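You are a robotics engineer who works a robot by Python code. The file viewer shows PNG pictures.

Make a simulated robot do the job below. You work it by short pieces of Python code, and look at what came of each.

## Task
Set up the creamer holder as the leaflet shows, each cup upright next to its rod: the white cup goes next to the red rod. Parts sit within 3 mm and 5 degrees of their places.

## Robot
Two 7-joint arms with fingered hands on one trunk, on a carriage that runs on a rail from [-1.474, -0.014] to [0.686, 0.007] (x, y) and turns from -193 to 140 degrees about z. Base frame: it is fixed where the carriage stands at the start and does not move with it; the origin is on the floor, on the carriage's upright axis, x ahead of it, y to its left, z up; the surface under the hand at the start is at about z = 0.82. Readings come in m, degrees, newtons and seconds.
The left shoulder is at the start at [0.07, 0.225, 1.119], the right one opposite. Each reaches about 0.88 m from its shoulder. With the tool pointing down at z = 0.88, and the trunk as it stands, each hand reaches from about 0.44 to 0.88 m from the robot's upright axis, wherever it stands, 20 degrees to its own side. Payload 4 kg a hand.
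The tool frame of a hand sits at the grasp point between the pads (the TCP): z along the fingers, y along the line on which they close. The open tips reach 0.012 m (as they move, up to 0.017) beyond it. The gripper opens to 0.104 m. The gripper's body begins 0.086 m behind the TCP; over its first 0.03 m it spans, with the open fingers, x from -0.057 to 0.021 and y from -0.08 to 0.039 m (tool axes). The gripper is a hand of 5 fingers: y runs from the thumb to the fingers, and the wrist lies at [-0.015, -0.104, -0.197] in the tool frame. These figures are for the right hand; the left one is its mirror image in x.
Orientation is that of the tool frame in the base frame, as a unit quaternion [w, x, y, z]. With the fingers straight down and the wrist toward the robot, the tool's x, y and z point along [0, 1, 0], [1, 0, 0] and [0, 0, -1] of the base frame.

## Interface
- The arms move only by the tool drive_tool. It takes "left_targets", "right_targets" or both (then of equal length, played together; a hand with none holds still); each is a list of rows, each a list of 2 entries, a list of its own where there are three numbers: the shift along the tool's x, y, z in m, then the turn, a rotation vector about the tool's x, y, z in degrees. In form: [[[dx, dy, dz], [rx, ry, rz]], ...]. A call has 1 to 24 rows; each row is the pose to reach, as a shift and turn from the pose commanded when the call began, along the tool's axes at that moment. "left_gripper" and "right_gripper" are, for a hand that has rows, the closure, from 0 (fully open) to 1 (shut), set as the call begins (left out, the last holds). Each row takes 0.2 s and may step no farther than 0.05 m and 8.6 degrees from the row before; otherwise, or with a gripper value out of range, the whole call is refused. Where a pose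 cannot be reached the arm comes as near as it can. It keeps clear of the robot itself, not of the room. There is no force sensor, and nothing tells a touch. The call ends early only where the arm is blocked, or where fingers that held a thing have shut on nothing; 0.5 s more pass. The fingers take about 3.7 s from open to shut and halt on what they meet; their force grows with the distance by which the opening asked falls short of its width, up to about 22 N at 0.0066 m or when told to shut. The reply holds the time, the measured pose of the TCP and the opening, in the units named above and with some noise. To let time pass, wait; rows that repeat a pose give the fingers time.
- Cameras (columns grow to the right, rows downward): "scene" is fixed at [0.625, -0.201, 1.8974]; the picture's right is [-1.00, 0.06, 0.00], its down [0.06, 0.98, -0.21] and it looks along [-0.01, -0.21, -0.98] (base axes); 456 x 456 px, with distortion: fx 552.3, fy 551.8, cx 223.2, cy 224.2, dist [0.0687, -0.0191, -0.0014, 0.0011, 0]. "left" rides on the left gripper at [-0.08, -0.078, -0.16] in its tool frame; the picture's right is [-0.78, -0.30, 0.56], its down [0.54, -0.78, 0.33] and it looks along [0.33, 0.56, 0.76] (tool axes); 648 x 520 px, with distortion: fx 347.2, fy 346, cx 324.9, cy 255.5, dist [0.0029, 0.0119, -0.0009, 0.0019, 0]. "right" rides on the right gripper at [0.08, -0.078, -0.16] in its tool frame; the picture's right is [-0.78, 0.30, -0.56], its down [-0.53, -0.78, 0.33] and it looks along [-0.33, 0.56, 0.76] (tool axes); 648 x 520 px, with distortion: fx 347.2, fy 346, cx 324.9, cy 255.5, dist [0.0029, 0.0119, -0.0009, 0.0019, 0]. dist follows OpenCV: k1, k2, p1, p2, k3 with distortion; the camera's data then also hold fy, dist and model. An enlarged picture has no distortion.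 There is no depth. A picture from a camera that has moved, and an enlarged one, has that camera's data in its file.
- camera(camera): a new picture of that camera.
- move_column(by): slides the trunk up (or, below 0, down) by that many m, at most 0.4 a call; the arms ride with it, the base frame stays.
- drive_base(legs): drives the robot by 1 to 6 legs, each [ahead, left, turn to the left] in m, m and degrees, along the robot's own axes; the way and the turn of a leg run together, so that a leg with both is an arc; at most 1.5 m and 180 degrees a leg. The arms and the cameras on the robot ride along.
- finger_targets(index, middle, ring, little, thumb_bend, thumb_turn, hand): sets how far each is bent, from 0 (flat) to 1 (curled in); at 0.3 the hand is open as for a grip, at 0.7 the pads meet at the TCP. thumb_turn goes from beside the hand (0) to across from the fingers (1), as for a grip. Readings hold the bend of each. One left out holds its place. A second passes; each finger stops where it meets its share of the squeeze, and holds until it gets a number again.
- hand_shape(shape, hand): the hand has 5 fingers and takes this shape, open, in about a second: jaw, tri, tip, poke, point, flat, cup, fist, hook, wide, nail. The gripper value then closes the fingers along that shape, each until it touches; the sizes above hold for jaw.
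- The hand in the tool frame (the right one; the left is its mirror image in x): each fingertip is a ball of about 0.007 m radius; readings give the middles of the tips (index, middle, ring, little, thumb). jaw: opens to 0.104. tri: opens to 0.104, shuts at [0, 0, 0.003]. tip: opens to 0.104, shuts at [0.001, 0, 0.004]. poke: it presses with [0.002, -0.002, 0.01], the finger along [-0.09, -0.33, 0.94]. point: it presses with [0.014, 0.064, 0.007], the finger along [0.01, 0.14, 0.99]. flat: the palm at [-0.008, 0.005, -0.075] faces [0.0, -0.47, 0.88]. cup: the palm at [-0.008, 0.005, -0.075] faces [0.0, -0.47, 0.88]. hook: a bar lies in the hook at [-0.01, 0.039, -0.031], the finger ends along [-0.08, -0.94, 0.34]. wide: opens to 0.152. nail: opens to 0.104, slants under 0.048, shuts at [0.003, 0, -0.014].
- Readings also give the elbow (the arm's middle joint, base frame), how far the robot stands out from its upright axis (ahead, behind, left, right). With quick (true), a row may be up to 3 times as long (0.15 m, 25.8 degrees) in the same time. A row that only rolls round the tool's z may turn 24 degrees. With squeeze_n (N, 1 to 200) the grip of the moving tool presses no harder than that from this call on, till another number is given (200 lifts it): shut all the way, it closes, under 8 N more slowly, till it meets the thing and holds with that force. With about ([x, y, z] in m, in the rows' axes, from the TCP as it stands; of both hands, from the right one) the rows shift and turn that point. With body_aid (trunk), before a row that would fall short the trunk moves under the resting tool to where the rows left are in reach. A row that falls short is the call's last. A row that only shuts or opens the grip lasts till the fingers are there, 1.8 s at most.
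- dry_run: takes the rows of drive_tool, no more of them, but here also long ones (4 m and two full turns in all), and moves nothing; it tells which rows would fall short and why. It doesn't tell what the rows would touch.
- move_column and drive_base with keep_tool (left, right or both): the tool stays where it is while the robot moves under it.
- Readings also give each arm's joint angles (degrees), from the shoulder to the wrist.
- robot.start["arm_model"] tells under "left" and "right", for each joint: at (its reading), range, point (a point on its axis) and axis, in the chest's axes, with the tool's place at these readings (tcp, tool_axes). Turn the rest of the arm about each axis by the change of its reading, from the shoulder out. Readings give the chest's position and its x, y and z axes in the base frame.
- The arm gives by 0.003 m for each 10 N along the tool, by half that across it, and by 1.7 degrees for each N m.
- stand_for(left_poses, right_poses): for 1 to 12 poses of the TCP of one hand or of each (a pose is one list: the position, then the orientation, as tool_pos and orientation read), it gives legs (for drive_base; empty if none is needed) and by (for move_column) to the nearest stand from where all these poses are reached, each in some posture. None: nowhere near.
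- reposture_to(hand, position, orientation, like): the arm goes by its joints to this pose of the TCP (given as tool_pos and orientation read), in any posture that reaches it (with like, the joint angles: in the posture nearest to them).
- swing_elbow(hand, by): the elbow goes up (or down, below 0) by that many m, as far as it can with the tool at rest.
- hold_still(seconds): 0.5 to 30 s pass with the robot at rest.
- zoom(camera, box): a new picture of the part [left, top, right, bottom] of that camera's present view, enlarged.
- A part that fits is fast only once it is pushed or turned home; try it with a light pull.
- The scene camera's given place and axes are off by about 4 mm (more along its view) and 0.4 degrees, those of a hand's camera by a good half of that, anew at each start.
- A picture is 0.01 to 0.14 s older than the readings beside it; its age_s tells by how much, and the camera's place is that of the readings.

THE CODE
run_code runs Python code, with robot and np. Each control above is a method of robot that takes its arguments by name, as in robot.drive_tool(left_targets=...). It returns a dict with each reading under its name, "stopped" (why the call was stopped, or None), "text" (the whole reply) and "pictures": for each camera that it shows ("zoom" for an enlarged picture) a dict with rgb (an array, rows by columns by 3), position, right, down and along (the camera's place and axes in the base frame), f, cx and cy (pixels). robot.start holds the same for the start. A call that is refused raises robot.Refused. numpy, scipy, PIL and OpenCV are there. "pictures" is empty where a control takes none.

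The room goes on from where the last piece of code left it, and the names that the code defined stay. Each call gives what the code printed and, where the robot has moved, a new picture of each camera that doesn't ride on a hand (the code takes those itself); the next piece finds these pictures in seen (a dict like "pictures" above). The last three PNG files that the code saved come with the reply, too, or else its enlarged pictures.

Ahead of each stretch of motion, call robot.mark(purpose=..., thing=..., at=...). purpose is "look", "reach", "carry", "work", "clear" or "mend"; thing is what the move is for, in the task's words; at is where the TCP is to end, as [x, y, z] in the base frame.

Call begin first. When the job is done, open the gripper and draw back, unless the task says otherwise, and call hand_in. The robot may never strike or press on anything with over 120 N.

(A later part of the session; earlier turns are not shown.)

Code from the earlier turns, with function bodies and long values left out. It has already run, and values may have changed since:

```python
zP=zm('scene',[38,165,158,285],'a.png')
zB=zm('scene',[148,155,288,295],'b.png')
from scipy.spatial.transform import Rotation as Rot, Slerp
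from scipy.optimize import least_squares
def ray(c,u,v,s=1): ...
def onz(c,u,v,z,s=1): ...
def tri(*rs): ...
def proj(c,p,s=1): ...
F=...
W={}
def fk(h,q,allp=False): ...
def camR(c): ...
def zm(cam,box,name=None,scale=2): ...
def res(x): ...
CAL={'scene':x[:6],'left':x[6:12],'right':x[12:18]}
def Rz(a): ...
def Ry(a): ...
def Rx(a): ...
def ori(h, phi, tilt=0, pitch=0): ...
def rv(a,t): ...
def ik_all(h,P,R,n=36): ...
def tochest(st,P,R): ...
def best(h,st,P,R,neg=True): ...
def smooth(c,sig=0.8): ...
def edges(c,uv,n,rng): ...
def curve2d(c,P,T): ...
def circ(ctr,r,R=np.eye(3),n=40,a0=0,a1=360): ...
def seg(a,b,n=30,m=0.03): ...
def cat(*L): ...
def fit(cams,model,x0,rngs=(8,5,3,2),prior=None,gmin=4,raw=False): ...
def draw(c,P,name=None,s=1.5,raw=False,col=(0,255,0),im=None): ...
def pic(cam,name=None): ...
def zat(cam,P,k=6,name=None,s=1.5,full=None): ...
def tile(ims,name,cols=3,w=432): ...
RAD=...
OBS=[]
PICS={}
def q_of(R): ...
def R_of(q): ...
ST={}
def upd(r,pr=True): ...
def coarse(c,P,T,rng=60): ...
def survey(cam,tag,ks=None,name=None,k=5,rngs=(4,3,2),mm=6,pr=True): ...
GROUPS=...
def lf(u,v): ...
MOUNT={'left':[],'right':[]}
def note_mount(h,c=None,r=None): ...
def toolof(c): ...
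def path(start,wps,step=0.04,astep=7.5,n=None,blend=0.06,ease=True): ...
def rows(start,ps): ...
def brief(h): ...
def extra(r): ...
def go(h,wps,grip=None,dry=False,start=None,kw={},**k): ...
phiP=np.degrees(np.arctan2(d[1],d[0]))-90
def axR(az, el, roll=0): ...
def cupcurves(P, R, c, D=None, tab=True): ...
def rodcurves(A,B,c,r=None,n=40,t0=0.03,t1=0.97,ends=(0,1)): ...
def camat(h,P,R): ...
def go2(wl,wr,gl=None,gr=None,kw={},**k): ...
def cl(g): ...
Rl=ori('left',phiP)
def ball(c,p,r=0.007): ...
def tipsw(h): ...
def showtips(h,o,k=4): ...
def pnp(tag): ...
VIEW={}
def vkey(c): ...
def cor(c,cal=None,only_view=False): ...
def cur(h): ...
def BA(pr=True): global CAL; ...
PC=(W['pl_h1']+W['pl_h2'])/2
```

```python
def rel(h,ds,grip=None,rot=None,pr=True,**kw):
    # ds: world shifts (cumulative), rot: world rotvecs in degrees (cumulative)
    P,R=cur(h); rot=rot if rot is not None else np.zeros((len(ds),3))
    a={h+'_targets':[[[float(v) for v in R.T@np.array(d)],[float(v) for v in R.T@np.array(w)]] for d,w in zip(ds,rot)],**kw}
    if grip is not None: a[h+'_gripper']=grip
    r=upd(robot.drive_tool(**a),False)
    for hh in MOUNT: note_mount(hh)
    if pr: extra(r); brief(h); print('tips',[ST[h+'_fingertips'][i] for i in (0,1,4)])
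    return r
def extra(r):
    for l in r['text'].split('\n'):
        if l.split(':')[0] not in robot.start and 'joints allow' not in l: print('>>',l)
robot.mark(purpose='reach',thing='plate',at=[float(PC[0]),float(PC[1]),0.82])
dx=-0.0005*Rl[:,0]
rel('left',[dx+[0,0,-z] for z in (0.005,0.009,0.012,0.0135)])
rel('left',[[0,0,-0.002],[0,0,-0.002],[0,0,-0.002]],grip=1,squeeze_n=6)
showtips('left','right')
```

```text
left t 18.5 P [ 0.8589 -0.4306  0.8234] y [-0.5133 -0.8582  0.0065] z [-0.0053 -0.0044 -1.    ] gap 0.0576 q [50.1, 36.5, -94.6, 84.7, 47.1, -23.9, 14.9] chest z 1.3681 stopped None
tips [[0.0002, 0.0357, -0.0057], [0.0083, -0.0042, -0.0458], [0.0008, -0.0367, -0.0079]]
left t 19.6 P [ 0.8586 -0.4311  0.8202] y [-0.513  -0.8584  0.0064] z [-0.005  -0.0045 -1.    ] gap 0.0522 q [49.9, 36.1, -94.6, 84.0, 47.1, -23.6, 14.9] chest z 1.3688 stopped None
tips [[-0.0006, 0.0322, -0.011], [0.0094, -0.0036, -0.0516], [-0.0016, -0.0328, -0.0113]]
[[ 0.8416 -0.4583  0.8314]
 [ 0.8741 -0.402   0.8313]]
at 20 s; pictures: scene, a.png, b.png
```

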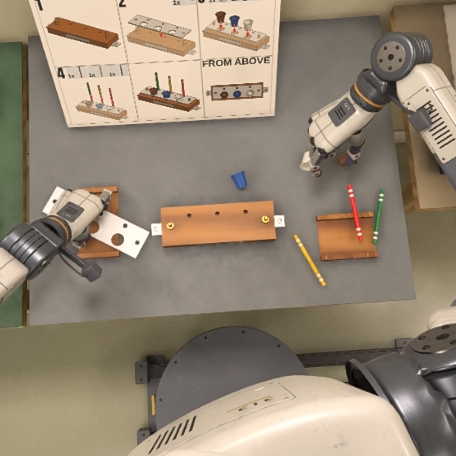

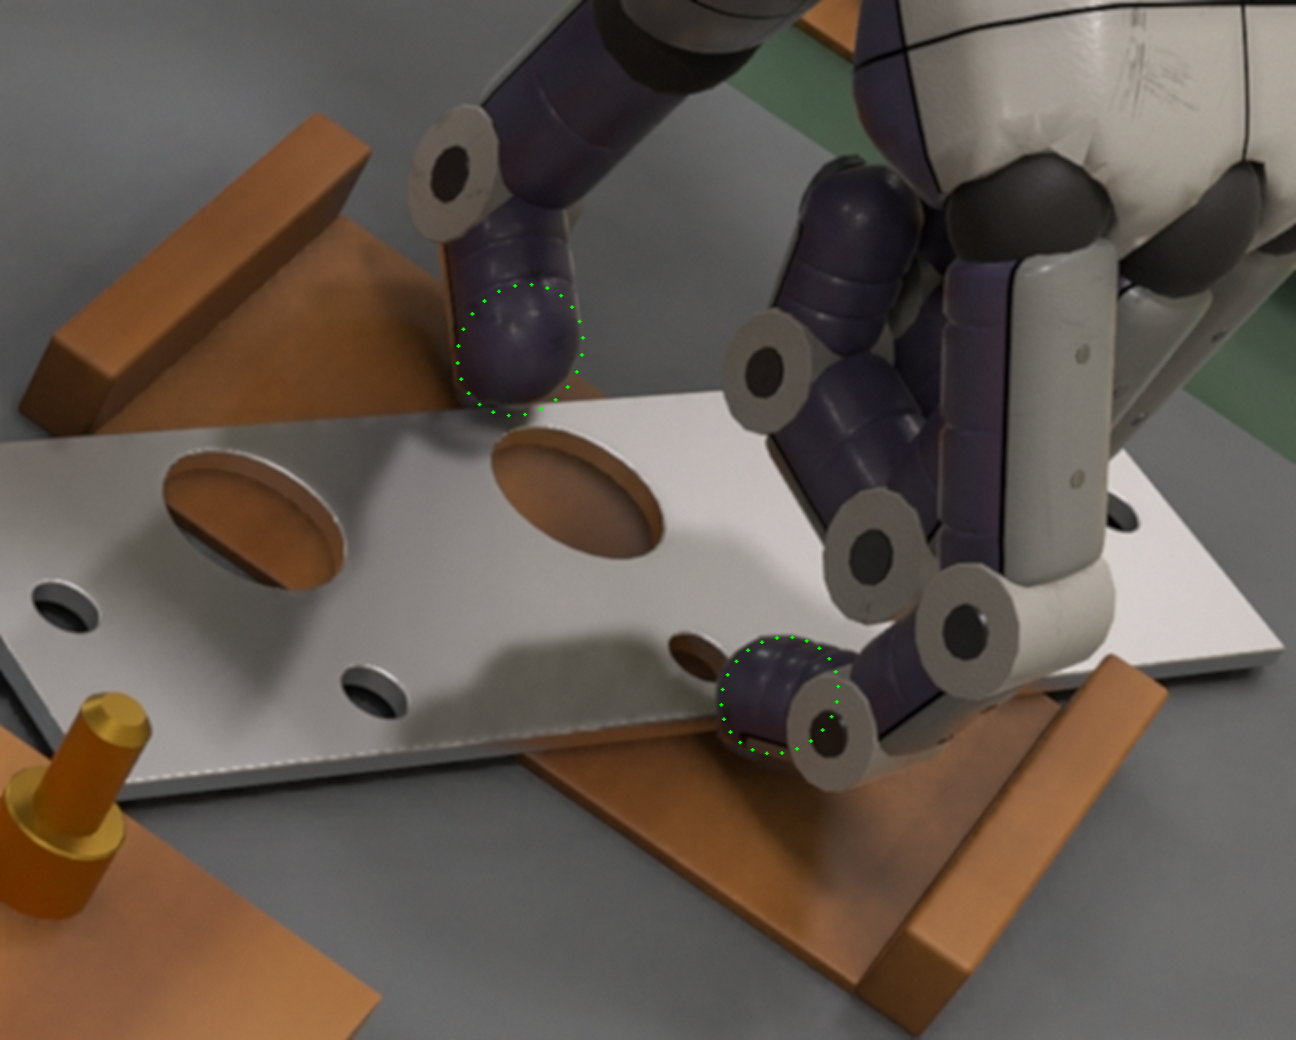

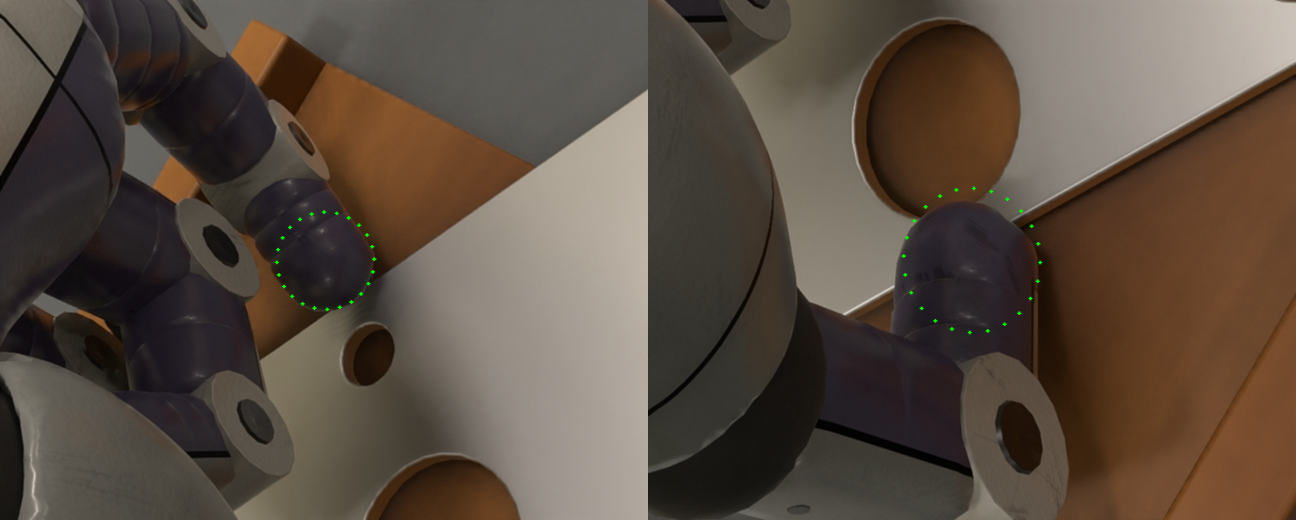

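```python
robot.mark(purpose='carry',thing='plate',at=[0.62,-0.41,0.85])
rel('left',[[0,0,z] for z in (0.003,0.008,0.014)])
showtips('left','right')
```

```text
left t 20.6 P [ 0.8592 -0.4303  0.8327] y [-0.5137 -0.8579  0.0072] z [-0.0042 -0.0059 -1.    ] gap 0.0522 q [50.4, 37.4, -94.0, 86.5, 46.8, -25.2, 15.4] chest z 1.3688 stopped None
tips [[-0.0006, 0.0322, -0.011], [0.0086, -0.0031, -0.0578], [0.0003, -0.0329, -0.0114]]
[[ 0.8422 -0.4575  0.8439]
 [ 0.8764 -0.4021  0.8438]]
at 21 s; pictures: scene, a.png, b.png
```

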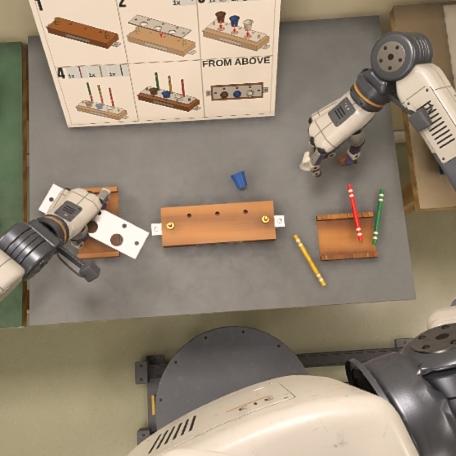

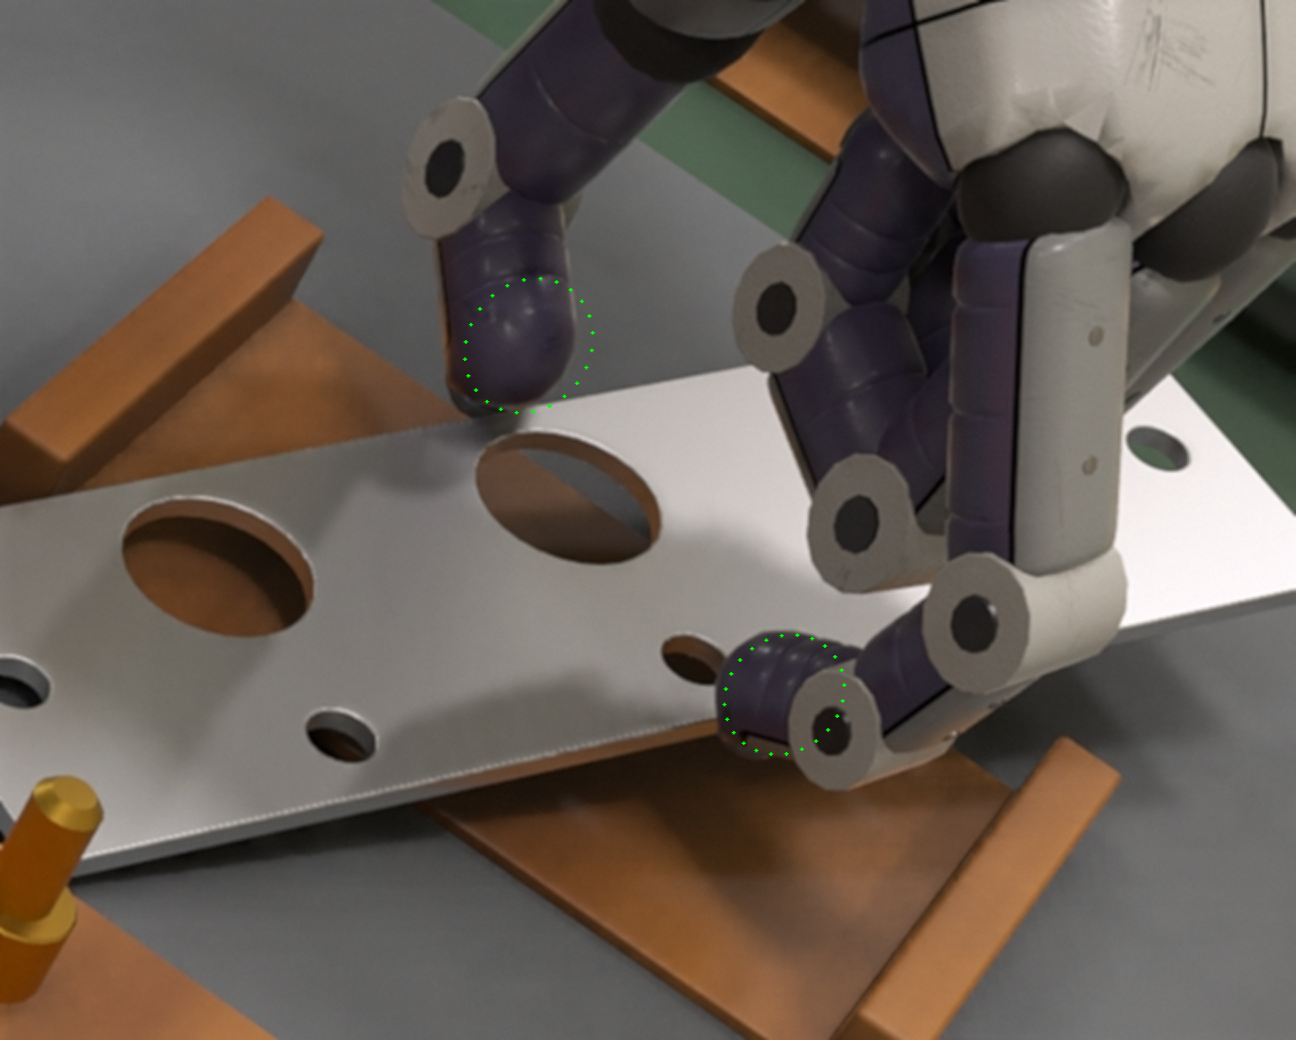

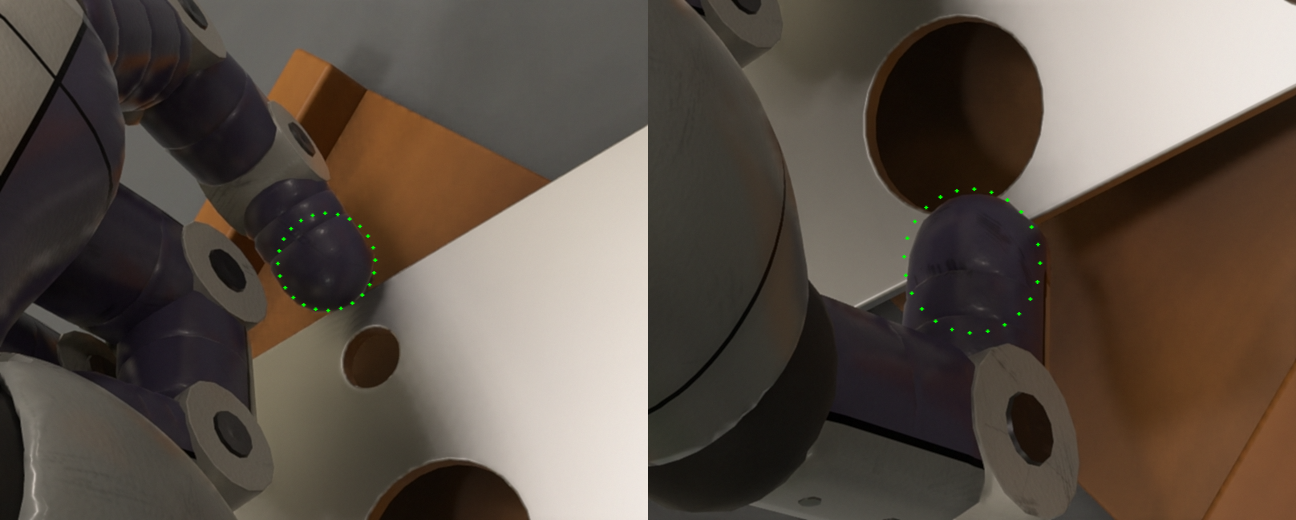

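```python
# plate model: x toward h1 end, y toward the front (cup holes), z up, origin top centre
ex=(W['pl_h1']-W['pl_h2']); ex[2]=0; ex/=np.linalg.norm(ex); RP0=np.stack([ex,np.cross([0,0,1],ex),[0,0,1]],1)
for k in W:
    if k.startswith('pl_'): print(k,(W[k]-PC)@RP0*1000)
PLH=[(.092,0,.00455),(-.092,0,.00455)]+[(x,-.0191,.0046) for x in(.055,0,-.055)]+[(x,.0121,.01268) for x in(.055,0,-.055)]
cn=[[.104,.0287,0],[-.104,.0287,0],[-.104,-.0287,0],[.104,-.0287,0]]
PLM=cat(*[circ([x,y,0],r,n=20 if r<.01 else 32) for x,y,r in PLH],*[seg(cn[i],cn[(i+1)%4],40 if i%2==0 else 14) for i in range(4)])
def posed(M,P,R): return M[0]@R.T+P,M[1]@R.T
def fitpose(cams,curves,P,R,rngs=(10,6,4,2),sp=0.005,sr=5,gmin=4):
    f=lambda x:(P+x[:3],Rot.from_rotvec(x[3:]*10).as_matrix()@R)
    x,e,fr=fit(cams,lambda x,c:curves(*f(x),c),np.zeros(6),rngs,prior=lambda y:np.concatenate([y[:3]/sp,y[3:]*10/np.radians(sr)]),gmin=gmin)
    return (*f(x),e,fr)
plc=lambda P,R,c: posed(PLM,P,R)
def holes_tri():
    pass
cs=[zat('scene',W['pl_h1'],5),zat('scene',W['pl_h2'],5),zat('right',PC,4),zat('left',W['pl_k3'],2)]
Rg=RP0@Ry(-7); Pg=PC+[0,0,0.0125]
lo=[zat('scene',PC,2.5),zat('right',PC,2),zat('left',W['pl_k3'],1.2)]
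Pg,Rg,e,fr=fitpose(lo,plc,Pg,Rg,(8,6,4)); Pg,Rg,e,fr=fitpose(cs,plc,Pg,Rg,(8,6,4,3))
print(Pg,Rot.from_matrix(RP0.T@Rg).as_rotvec(degrees=True),e,fr); print(np.array(cn)@Rg.T+Pg)
tile([draw(c,plc(Pg,Rg,c)[0][::2],s=1) for c in cs],'a.png',2,648)
t=tipsw('left'); tile([zat('right',t[4]-[0,0,.006],18)['rgb'],zat('right',t[0]-[0,0,.006],18)['rgb'],zat('scene',t[4],12)['rgb'],zat('scene',t[0],12)['rgb']],'b.png',2,648)
```

```text
pl_c1 [103.4898 -28.8509   0.0031]
pl_c2 [103.8325  28.6307  -0.007 ]
pl_c3 [-103.9061   28.5495   -0.0056]
pl_c4 [-104.1687  -28.7013   -0.0192]
pl_h1 [92.0379  0.      0.0067]
pl_h2 [-92.0379  -0.      -0.0067]
pl_r1 [ 54.9956 -18.9983  -0.0023]
pl_r2 [ -0.0313 -19.0164   0.0049]
pl_r3 [-55.0264 -19.0149   0.0007]
pl_k1 [54.999  12.0185 -0.0078]
pl_k2 [-0.0031 12.0049 -0.0156]
pl_k3 [-55.0047  11.9954  -0.0241]
[ 0.8599 -0.4293  0.8367] [-0.6036 -6.9029  1.3186] 1.1141999373026876 0.5888157894736842
[[ 0.9638 -0.4555  0.8488]
 [ 0.7844 -0.3533  0.8239]
 [ 0.7559 -0.4031  0.8246]
 [ 0.9353 -0.5054  0.8495]]
at 21 s; pictures: a.png, b.png
```

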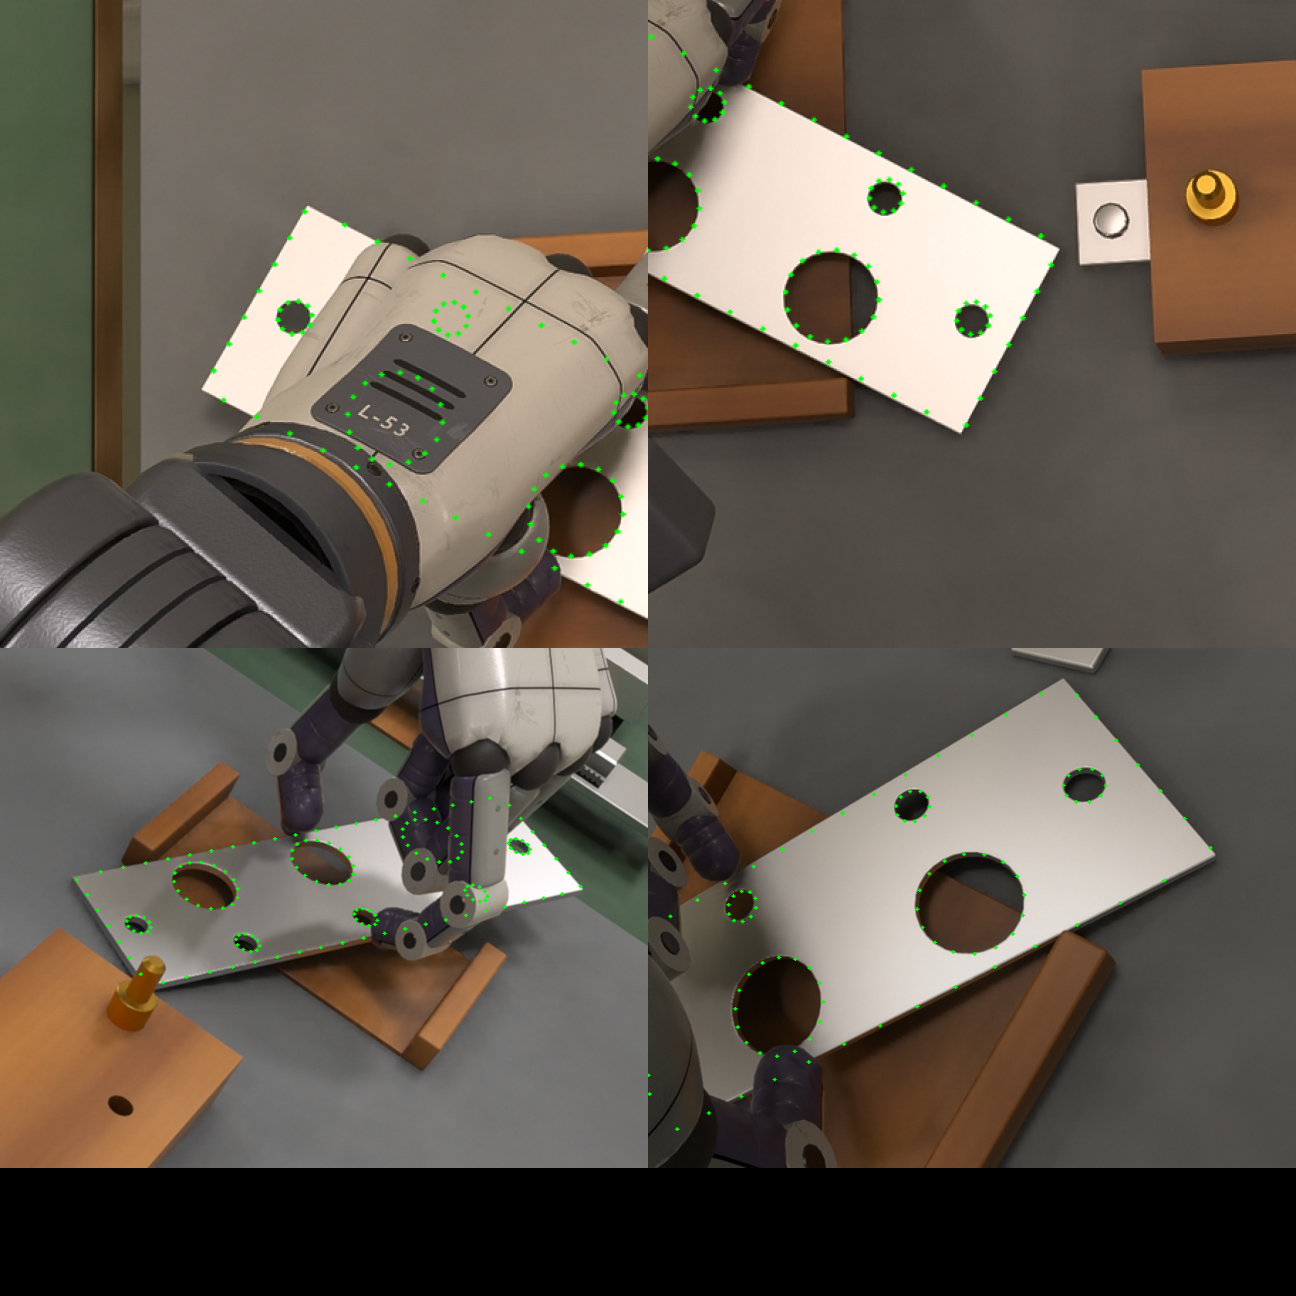

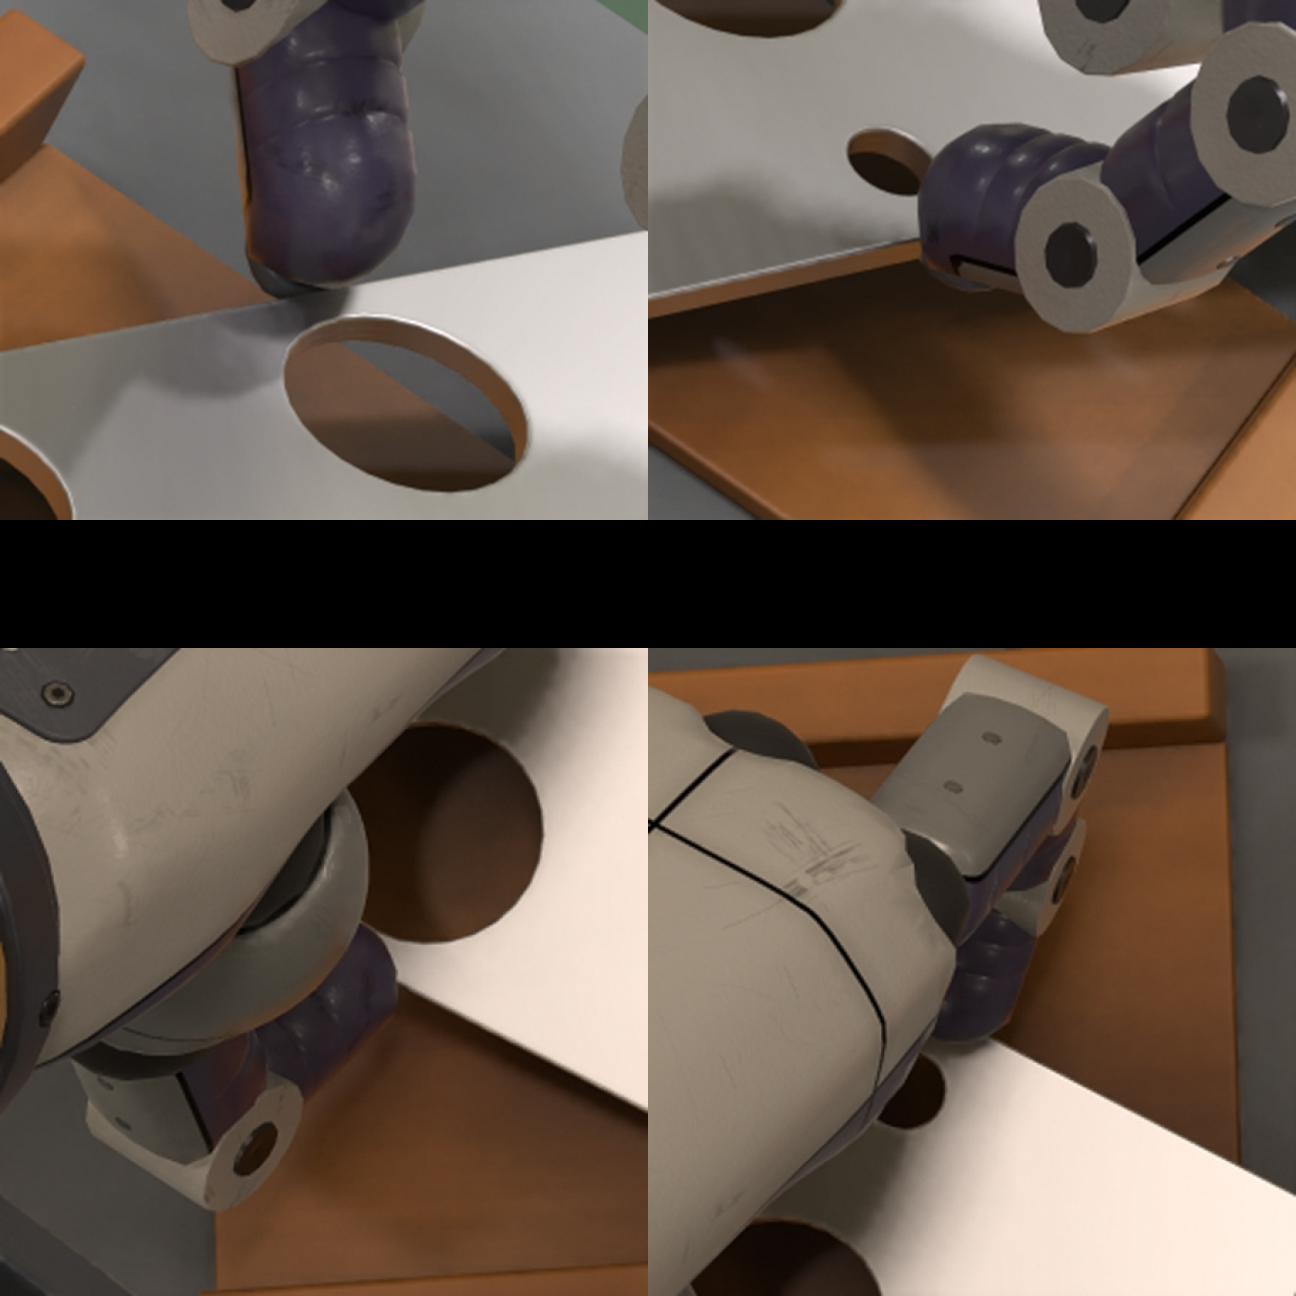

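```python
ax=RP0[:,1]
rel('left',[[0,0,0]]*3,rot=[ax*a for a in (3,6.5,9)],about=[0,0,-0.004])
def platefit(Pg,Rg,wide=(8,6,4)):
    e1,e2=Pg+Rg[:,0]*.08,Pg-Rg[:,0]*.07
    lo=[zat('scene',Pg,2.5),zat('right',Pg,2),zat('left',e2,1.2)]
    cs=[zat('scene',e1,5),zat('scene',e2,5),zat('right',Pg,3.5),zat('left',e2,2)]
    Pg,Rg,e,fr=fitpose(lo,plc,Pg,Rg,wide); Pg,Rg,e,fr=fitpose(cs,plc,Pg,Rg,(8,6,4,3))
    print(Pg,Rot.from_matrix(Rg).as_euler('ZYX',degrees=True),e,fr); print(np.array(cn)@Rg.T+Pg)
    tile([draw(c,plc(Pg,Rg,c)[0][::2],s=1) for c in cs],'a.png',2,648); return Pg,Rg
Pg2,Rg2=platefit(Pg,Rg@Ry(3))
```

```text
left t 21.6 P [ 0.8589 -0.4301  0.8322] y [-0.5174 -0.8557  0.0038] z [-0.1383  0.0792 -0.9872] gap 0.0522 q [59.6, 35.7, -106.4, 80.9, 80.9, -16.7, -4.2] chest z 1.3683 stopped None
tips [[-0.0006, 0.0322, -0.011], [0.0095, -0.003, -0.0592], [0.0003, -0.0329, -0.0114]]
[ 0.8599 -0.4301  0.8359] [-29.8871  -6.9869  -0.8192] 0.4453240954837764 0.6126644736842105
[[ 0.9638 -0.4567  0.8481]
 [ 0.7848 -0.3538  0.8228]
 [ 0.7561 -0.4035  0.8237]
 [ 0.9351 -0.5064  0.849 ]]
at 22 s; pictures: scene, a.png
```

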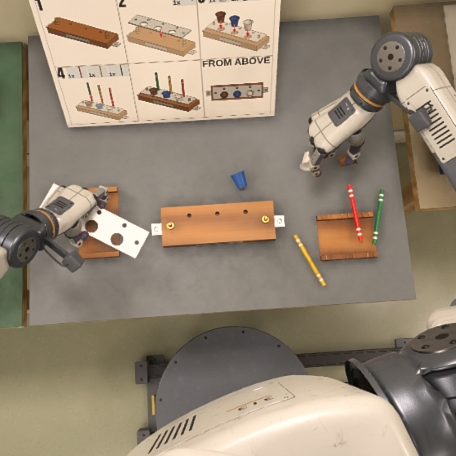

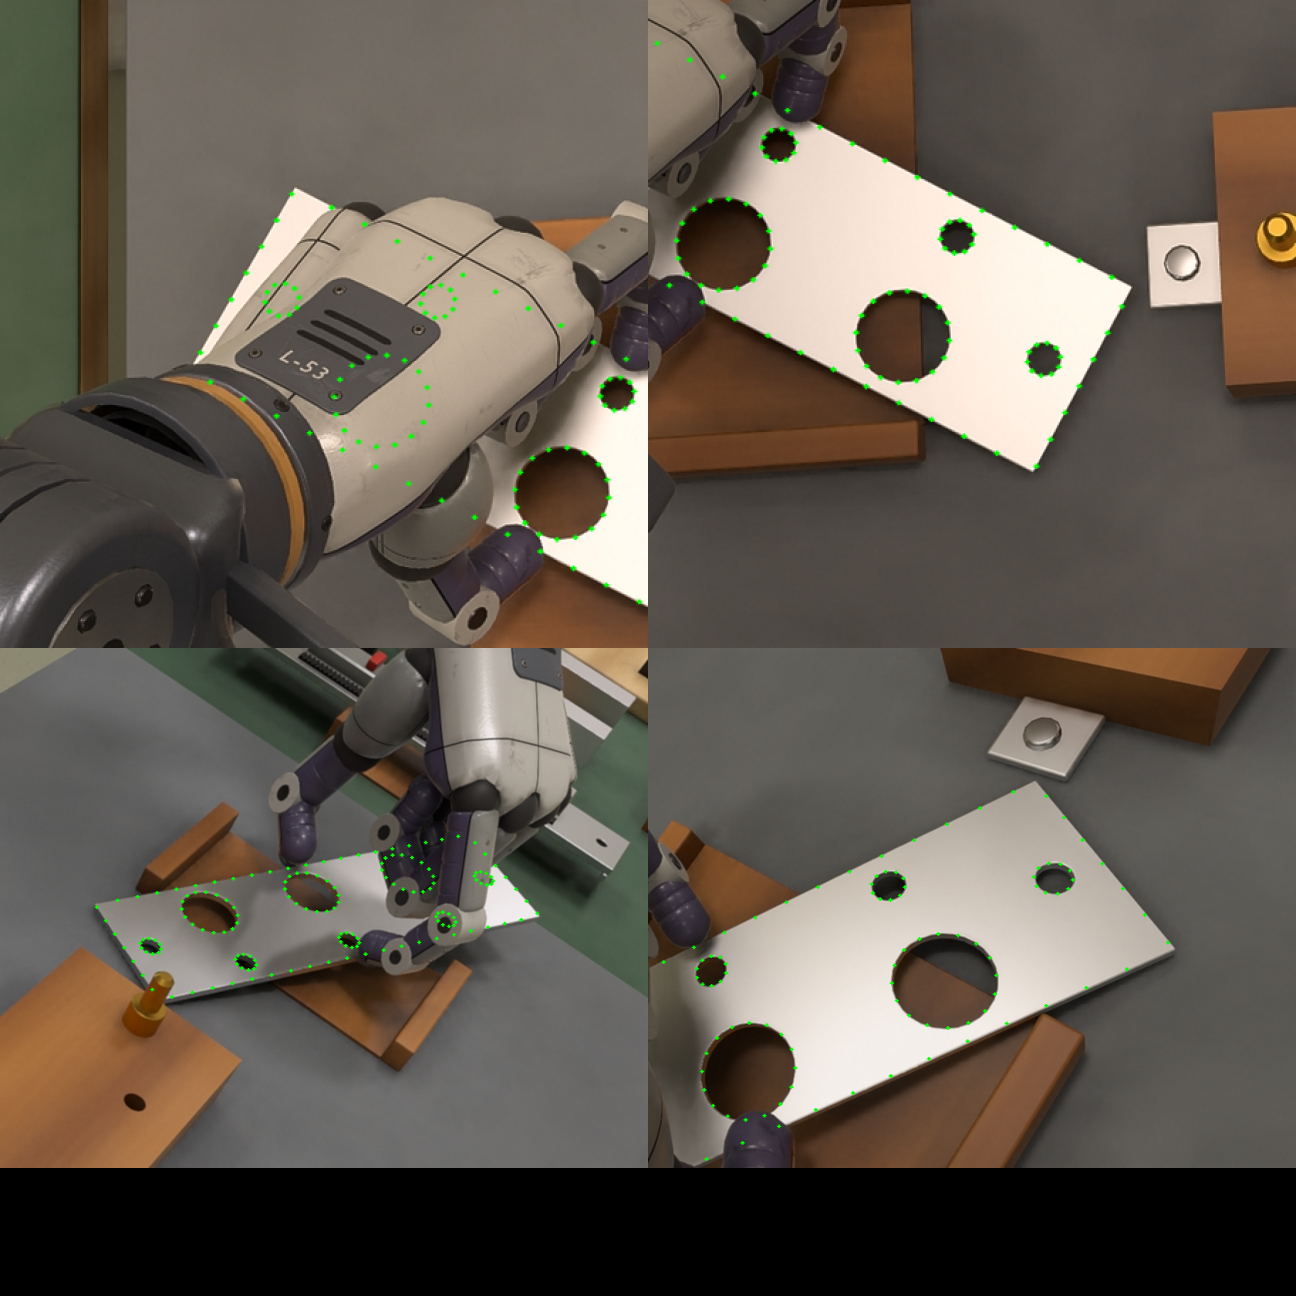

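```python
P,R=cur('left')
for a in (-15,-25,-35):
    go('left',[([0.832,-0.441,P[2]],ori('left',phiP+a)),([0.832,-0.441,P[2]+.04],ori('left',phiP+a)),([.62,-.41,0.88],ori('left',-89.4)),([.62,-.41,0.85],ori('left',-89.4))],dry=True)
print(ST['text'][:700])
for nm,uv,z in [('near rail',(612,653),.8325),('near rail',(613,692),.8325),('near rail',(300,675),.8325),('far rail',(598,198),.8325),('far rail',(293,218),.8325),('floor',(610,393),.8225)]: print(nm,onz(cor(zP),*uv,z,2))
```

```text
12 every row is in reach
left fingertips at the last pose, as now bent (base frame): [[0.619, -0.443, 0.862], [0.629, -0.408, 0.91], [0.645, -0.405, 0.916], [0.657, -0.404, 0.921], [0.619, -0.378, 0.862]]
14 every row is in reach
left fingertips at the last pose, as now bent (base frame): [[0.619, -0.443, 0.862], [0.629, -0.408, 0.91], [0.645, -0.405, 0.916], [0.657, -0.404, 0.921], [0.619, -0.378, 0.862]]
17 every row is in reach
left fingertips at the last pose, as now bent (base frame): [[0.619, -0.443, 0.862], [0.629, -0.408, 0.91], [0.645, -0.405, 0.916], [0.657, -0.404, 0.921], [0.619, -0.378, 0.862]]
time_s: 21.6
left_tool_pos: [0.8592, -0.4302, 0.8325]
left_orientation: [-0.019, 0.96, -0.267, -0.078]
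left_finger_gap: 0.0522
left_shape: nail
left_bend: [0.58, 1.0, 1.0, 1.0, 0.38, 1.0]
left_fingertips: [[-0.0006, 0.0322, -0.011], [0.0095, -0.003, -0.0592], [0.0255, -0.0048, -0.065], [0.0375, -0.0067, -0.0707], [0.0003, -0.0329, -0.0114]]
left_joint angles: [59.6, 35.7, -106.4, 80.9, 80.9, -16.7, -4.2]
left_elbow: [1.0897, -0.1473, 1.217]
right_tool_pos: [0.4111, -0.4795, 0.9504]
right_orientation: [-0.139, 0.58, 0.797, 0.101]
right_finger_gap: 0.0424
right_shape: tip
right_bend: [0.52, 0.93, 0.95, 0.96, 0.54, 1.0]
right_fingertips: [[-0.0005, 0.0295, 0.0047], [-0.0093, -0.0041, -0.0465], 
near rail [ 0.8144 -0.3685  0.8325]
near rail [ 0.8143 -0.3584  0.8325]
near rail [ 0.894  -0.3674  0.8325]
far rail [ 0.8155 -0.4887  0.8325]
far rail [ 0.895  -0.4879  0.8325]
floor [ 0.8153 -0.4387  0.8225]
at 22 s; pictures: scene
```

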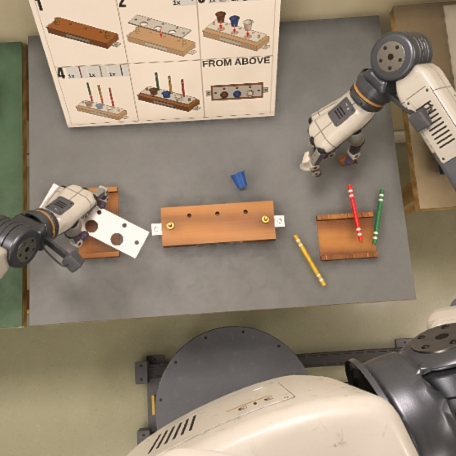

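```python
P,R=cur('left'); pin_t=R.T@(Pg2-P); print(pin_t)
corner=np.array([0.8144,-0.3685]); wps=[]
for hd,al,dz,tl,roll in [(-33,0.073,0.001,0,7),(-39,0.073,0.001,0,5),(-45,0.071,0.001,1,3),(-50,0.069,0,3,1),(-52,0.068,-0.002,4.5,0),(-52,0.068,-0.0047,4.9,0)]:
    A=Rz(hd); c2=corner-0.0322*A[:2,1]+al*A[:2,0]
    Rh=Rx(-tl)@Rot.from_rotvec(A[:,1]*np.radians(roll)).as_matrix()@ori('left',phiP+hd+29.9)
    wps.append((np.array([*c2,Pg2[2]+dz])-Rh@pin_t,Rh))
robot.mark(purpose='mend',thing='plate',at=[float(v) for v in wps[-1][0]])
r=upd(robot.drive_tool(left_targets=rows((P,R),wps)),False); extra(r); brief('left')
Pg3,Rg3=platefit(wps[-1][0]+wps[-1][1]@pin_t,Rx(-4.9)@Rz(-52))
```

```text
[ 0.0003 -0.0005 -0.0038]
>> stopped in row 6 (left hand): the held thing left the tool; the commanded pose is now the measured one
left t 23.0 P [ 0.8283 -0.4423  0.831 ] y [-0.7998 -0.5982  0.0502] z [-0.0005 -0.083  -0.9965] gap 0.0336 q [59.4, 31.8, -106.4, 80.1, 85.7, -16.8, -32.0] chest z 1.3683 stopped stopped in row 6 (left hand): the held thing left the tool; the commanded pose is now the measured one
[ 0.8374 -0.4437  0.8316] [-46.7455  -3.3824  -3.241 ] 0.9441929917398224 0.5526315789473685
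[[ 0.9295 -0.4997  0.8361]
 [ 0.7872 -0.3485  0.8238]
 [ 0.7454 -0.3876  0.827 ]
 [ 0.8876 -0.5388  0.8393]]
at 24 s; pictures: scene, a.png
```

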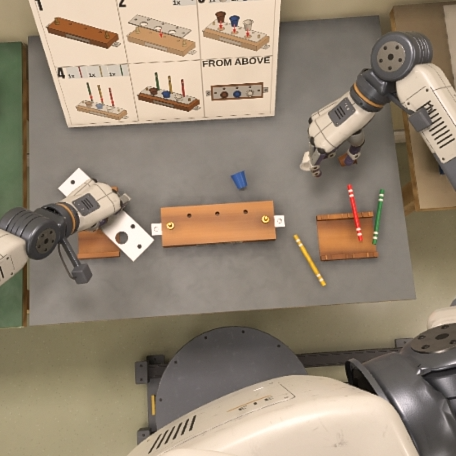

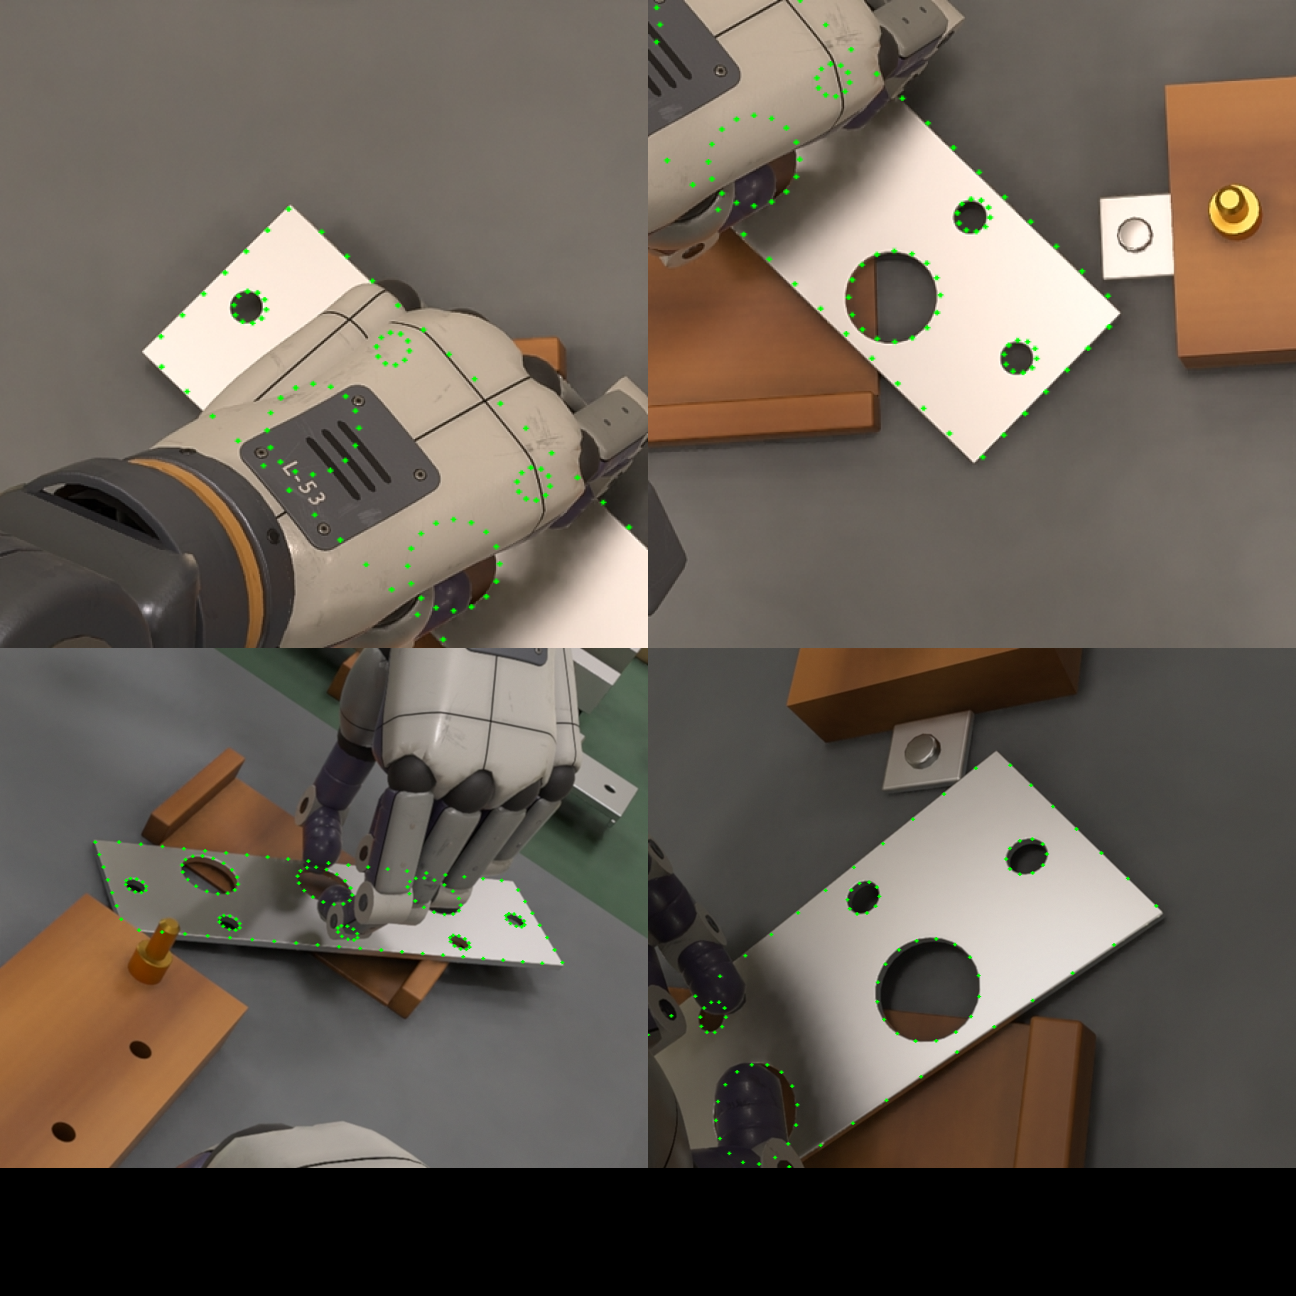

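```python
import inspect
robot.mark(purpose='mend',thing='plate',at=[0.837,-0.444,0.86])
Rgr=Rz(-46.7)@Ry(-3.4)@ori('left',-90)
go('left',[([0.830,-0.442,0.845],cur('left')[1]),([0.836,-0.4425,0.862],Rgr)],step=0.015)
upd(robot.hand_shape(shape='tri',hand='left'),False); print(ST['left_fingertips'],ST['left_finger_gap'])
# static model for locating the hand cameras
BC=(W['h1']+W['h2']+W['h3'])/3; bx=W['h1']-W['h3']; hdB=np.degrees(np.arctan2(bx[1],bx[0])); RB=Rz(hdB); BC=BC+RB[:,1]*0.019; print(BC,hdB)
for k in ['b1','b2','b3','b4','pinL','pinR','shL','shR','tab1','tab2']: print(k,(W[k]-BC)@RB*1000)
def poly(pts,n=None,closed=True):
    m=len(pts); return cat(*[seg(pts[i],pts[(i+1)%m],max(5,int(np.linalg.norm(np.subtract(pts[i],pts[(i+1)%m]))/0.004)),0.06) for i in range(m if closed else m-1)])
bl=[poly([[.11,.038,0],[-.11,.038,0],[-.11,-.038,0],[.11,-.038,0]])]+[circ([x,-.019,0],.00428,n=20) for x in(.055,0,-.055)]
tb=[poly([[s*.112,.0115,-.019],[s*.132,.0115,-.019],[s*.132,-.0115,-.019],[s*.112,-.0115,-.019]],closed=False) for s in(1,-1)]
BASEM=cat(*bl,*tb)
cs=PICS['pinL']+PICS['pinR']+[zB]
tile([draw(c,posed(BASEM,BC,RB)[0],s=1.5) for c in cs[:6]],'a.png',3,500)
```

```text
left t 24.9 P [ 0.8361 -0.4429  0.8626] y [-0.7271 -0.6865  0.0032] z [ 0.0377 -0.0446 -0.9983] gap 0.0 q [62.5, 34.4, -105.5, 87.3, 65.1, -22.3, -4.9] chest z 1.3692 stopped None
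[[-0.0071, 0.0564, 0.0032], [0.0092, 0.0506, 0.0048], [0.0249, -0.0065, -0.0563], [0.0363, -0.0081, -0.0637], [0.0004, -0.0557, 0.0022]] 0.0915
[ 0.6198 -0.4106  0.8428] 0.5850095282694294
b1 [109.8176 -37.9564  -0.0023]
b2 [109.3764  37.9346  -0.0221]
b3 [-109.8027   37.9701   -0.0025]
b4 [-110.1003  -37.996    -0.0052]
pinL [92.0495  0.2051 22.1484]
pinR [-92.2898   0.2381  22.1374]
shL [91.8893  0.1668  7.9813]
shR [-92.0274   0.0536   7.9895]
tab1 [-131.5756  -11.3227  -19.4072]
tab2 [-131.4385   11.3016  -19.3409]
at 26 s; pictures: scene, a.png
```

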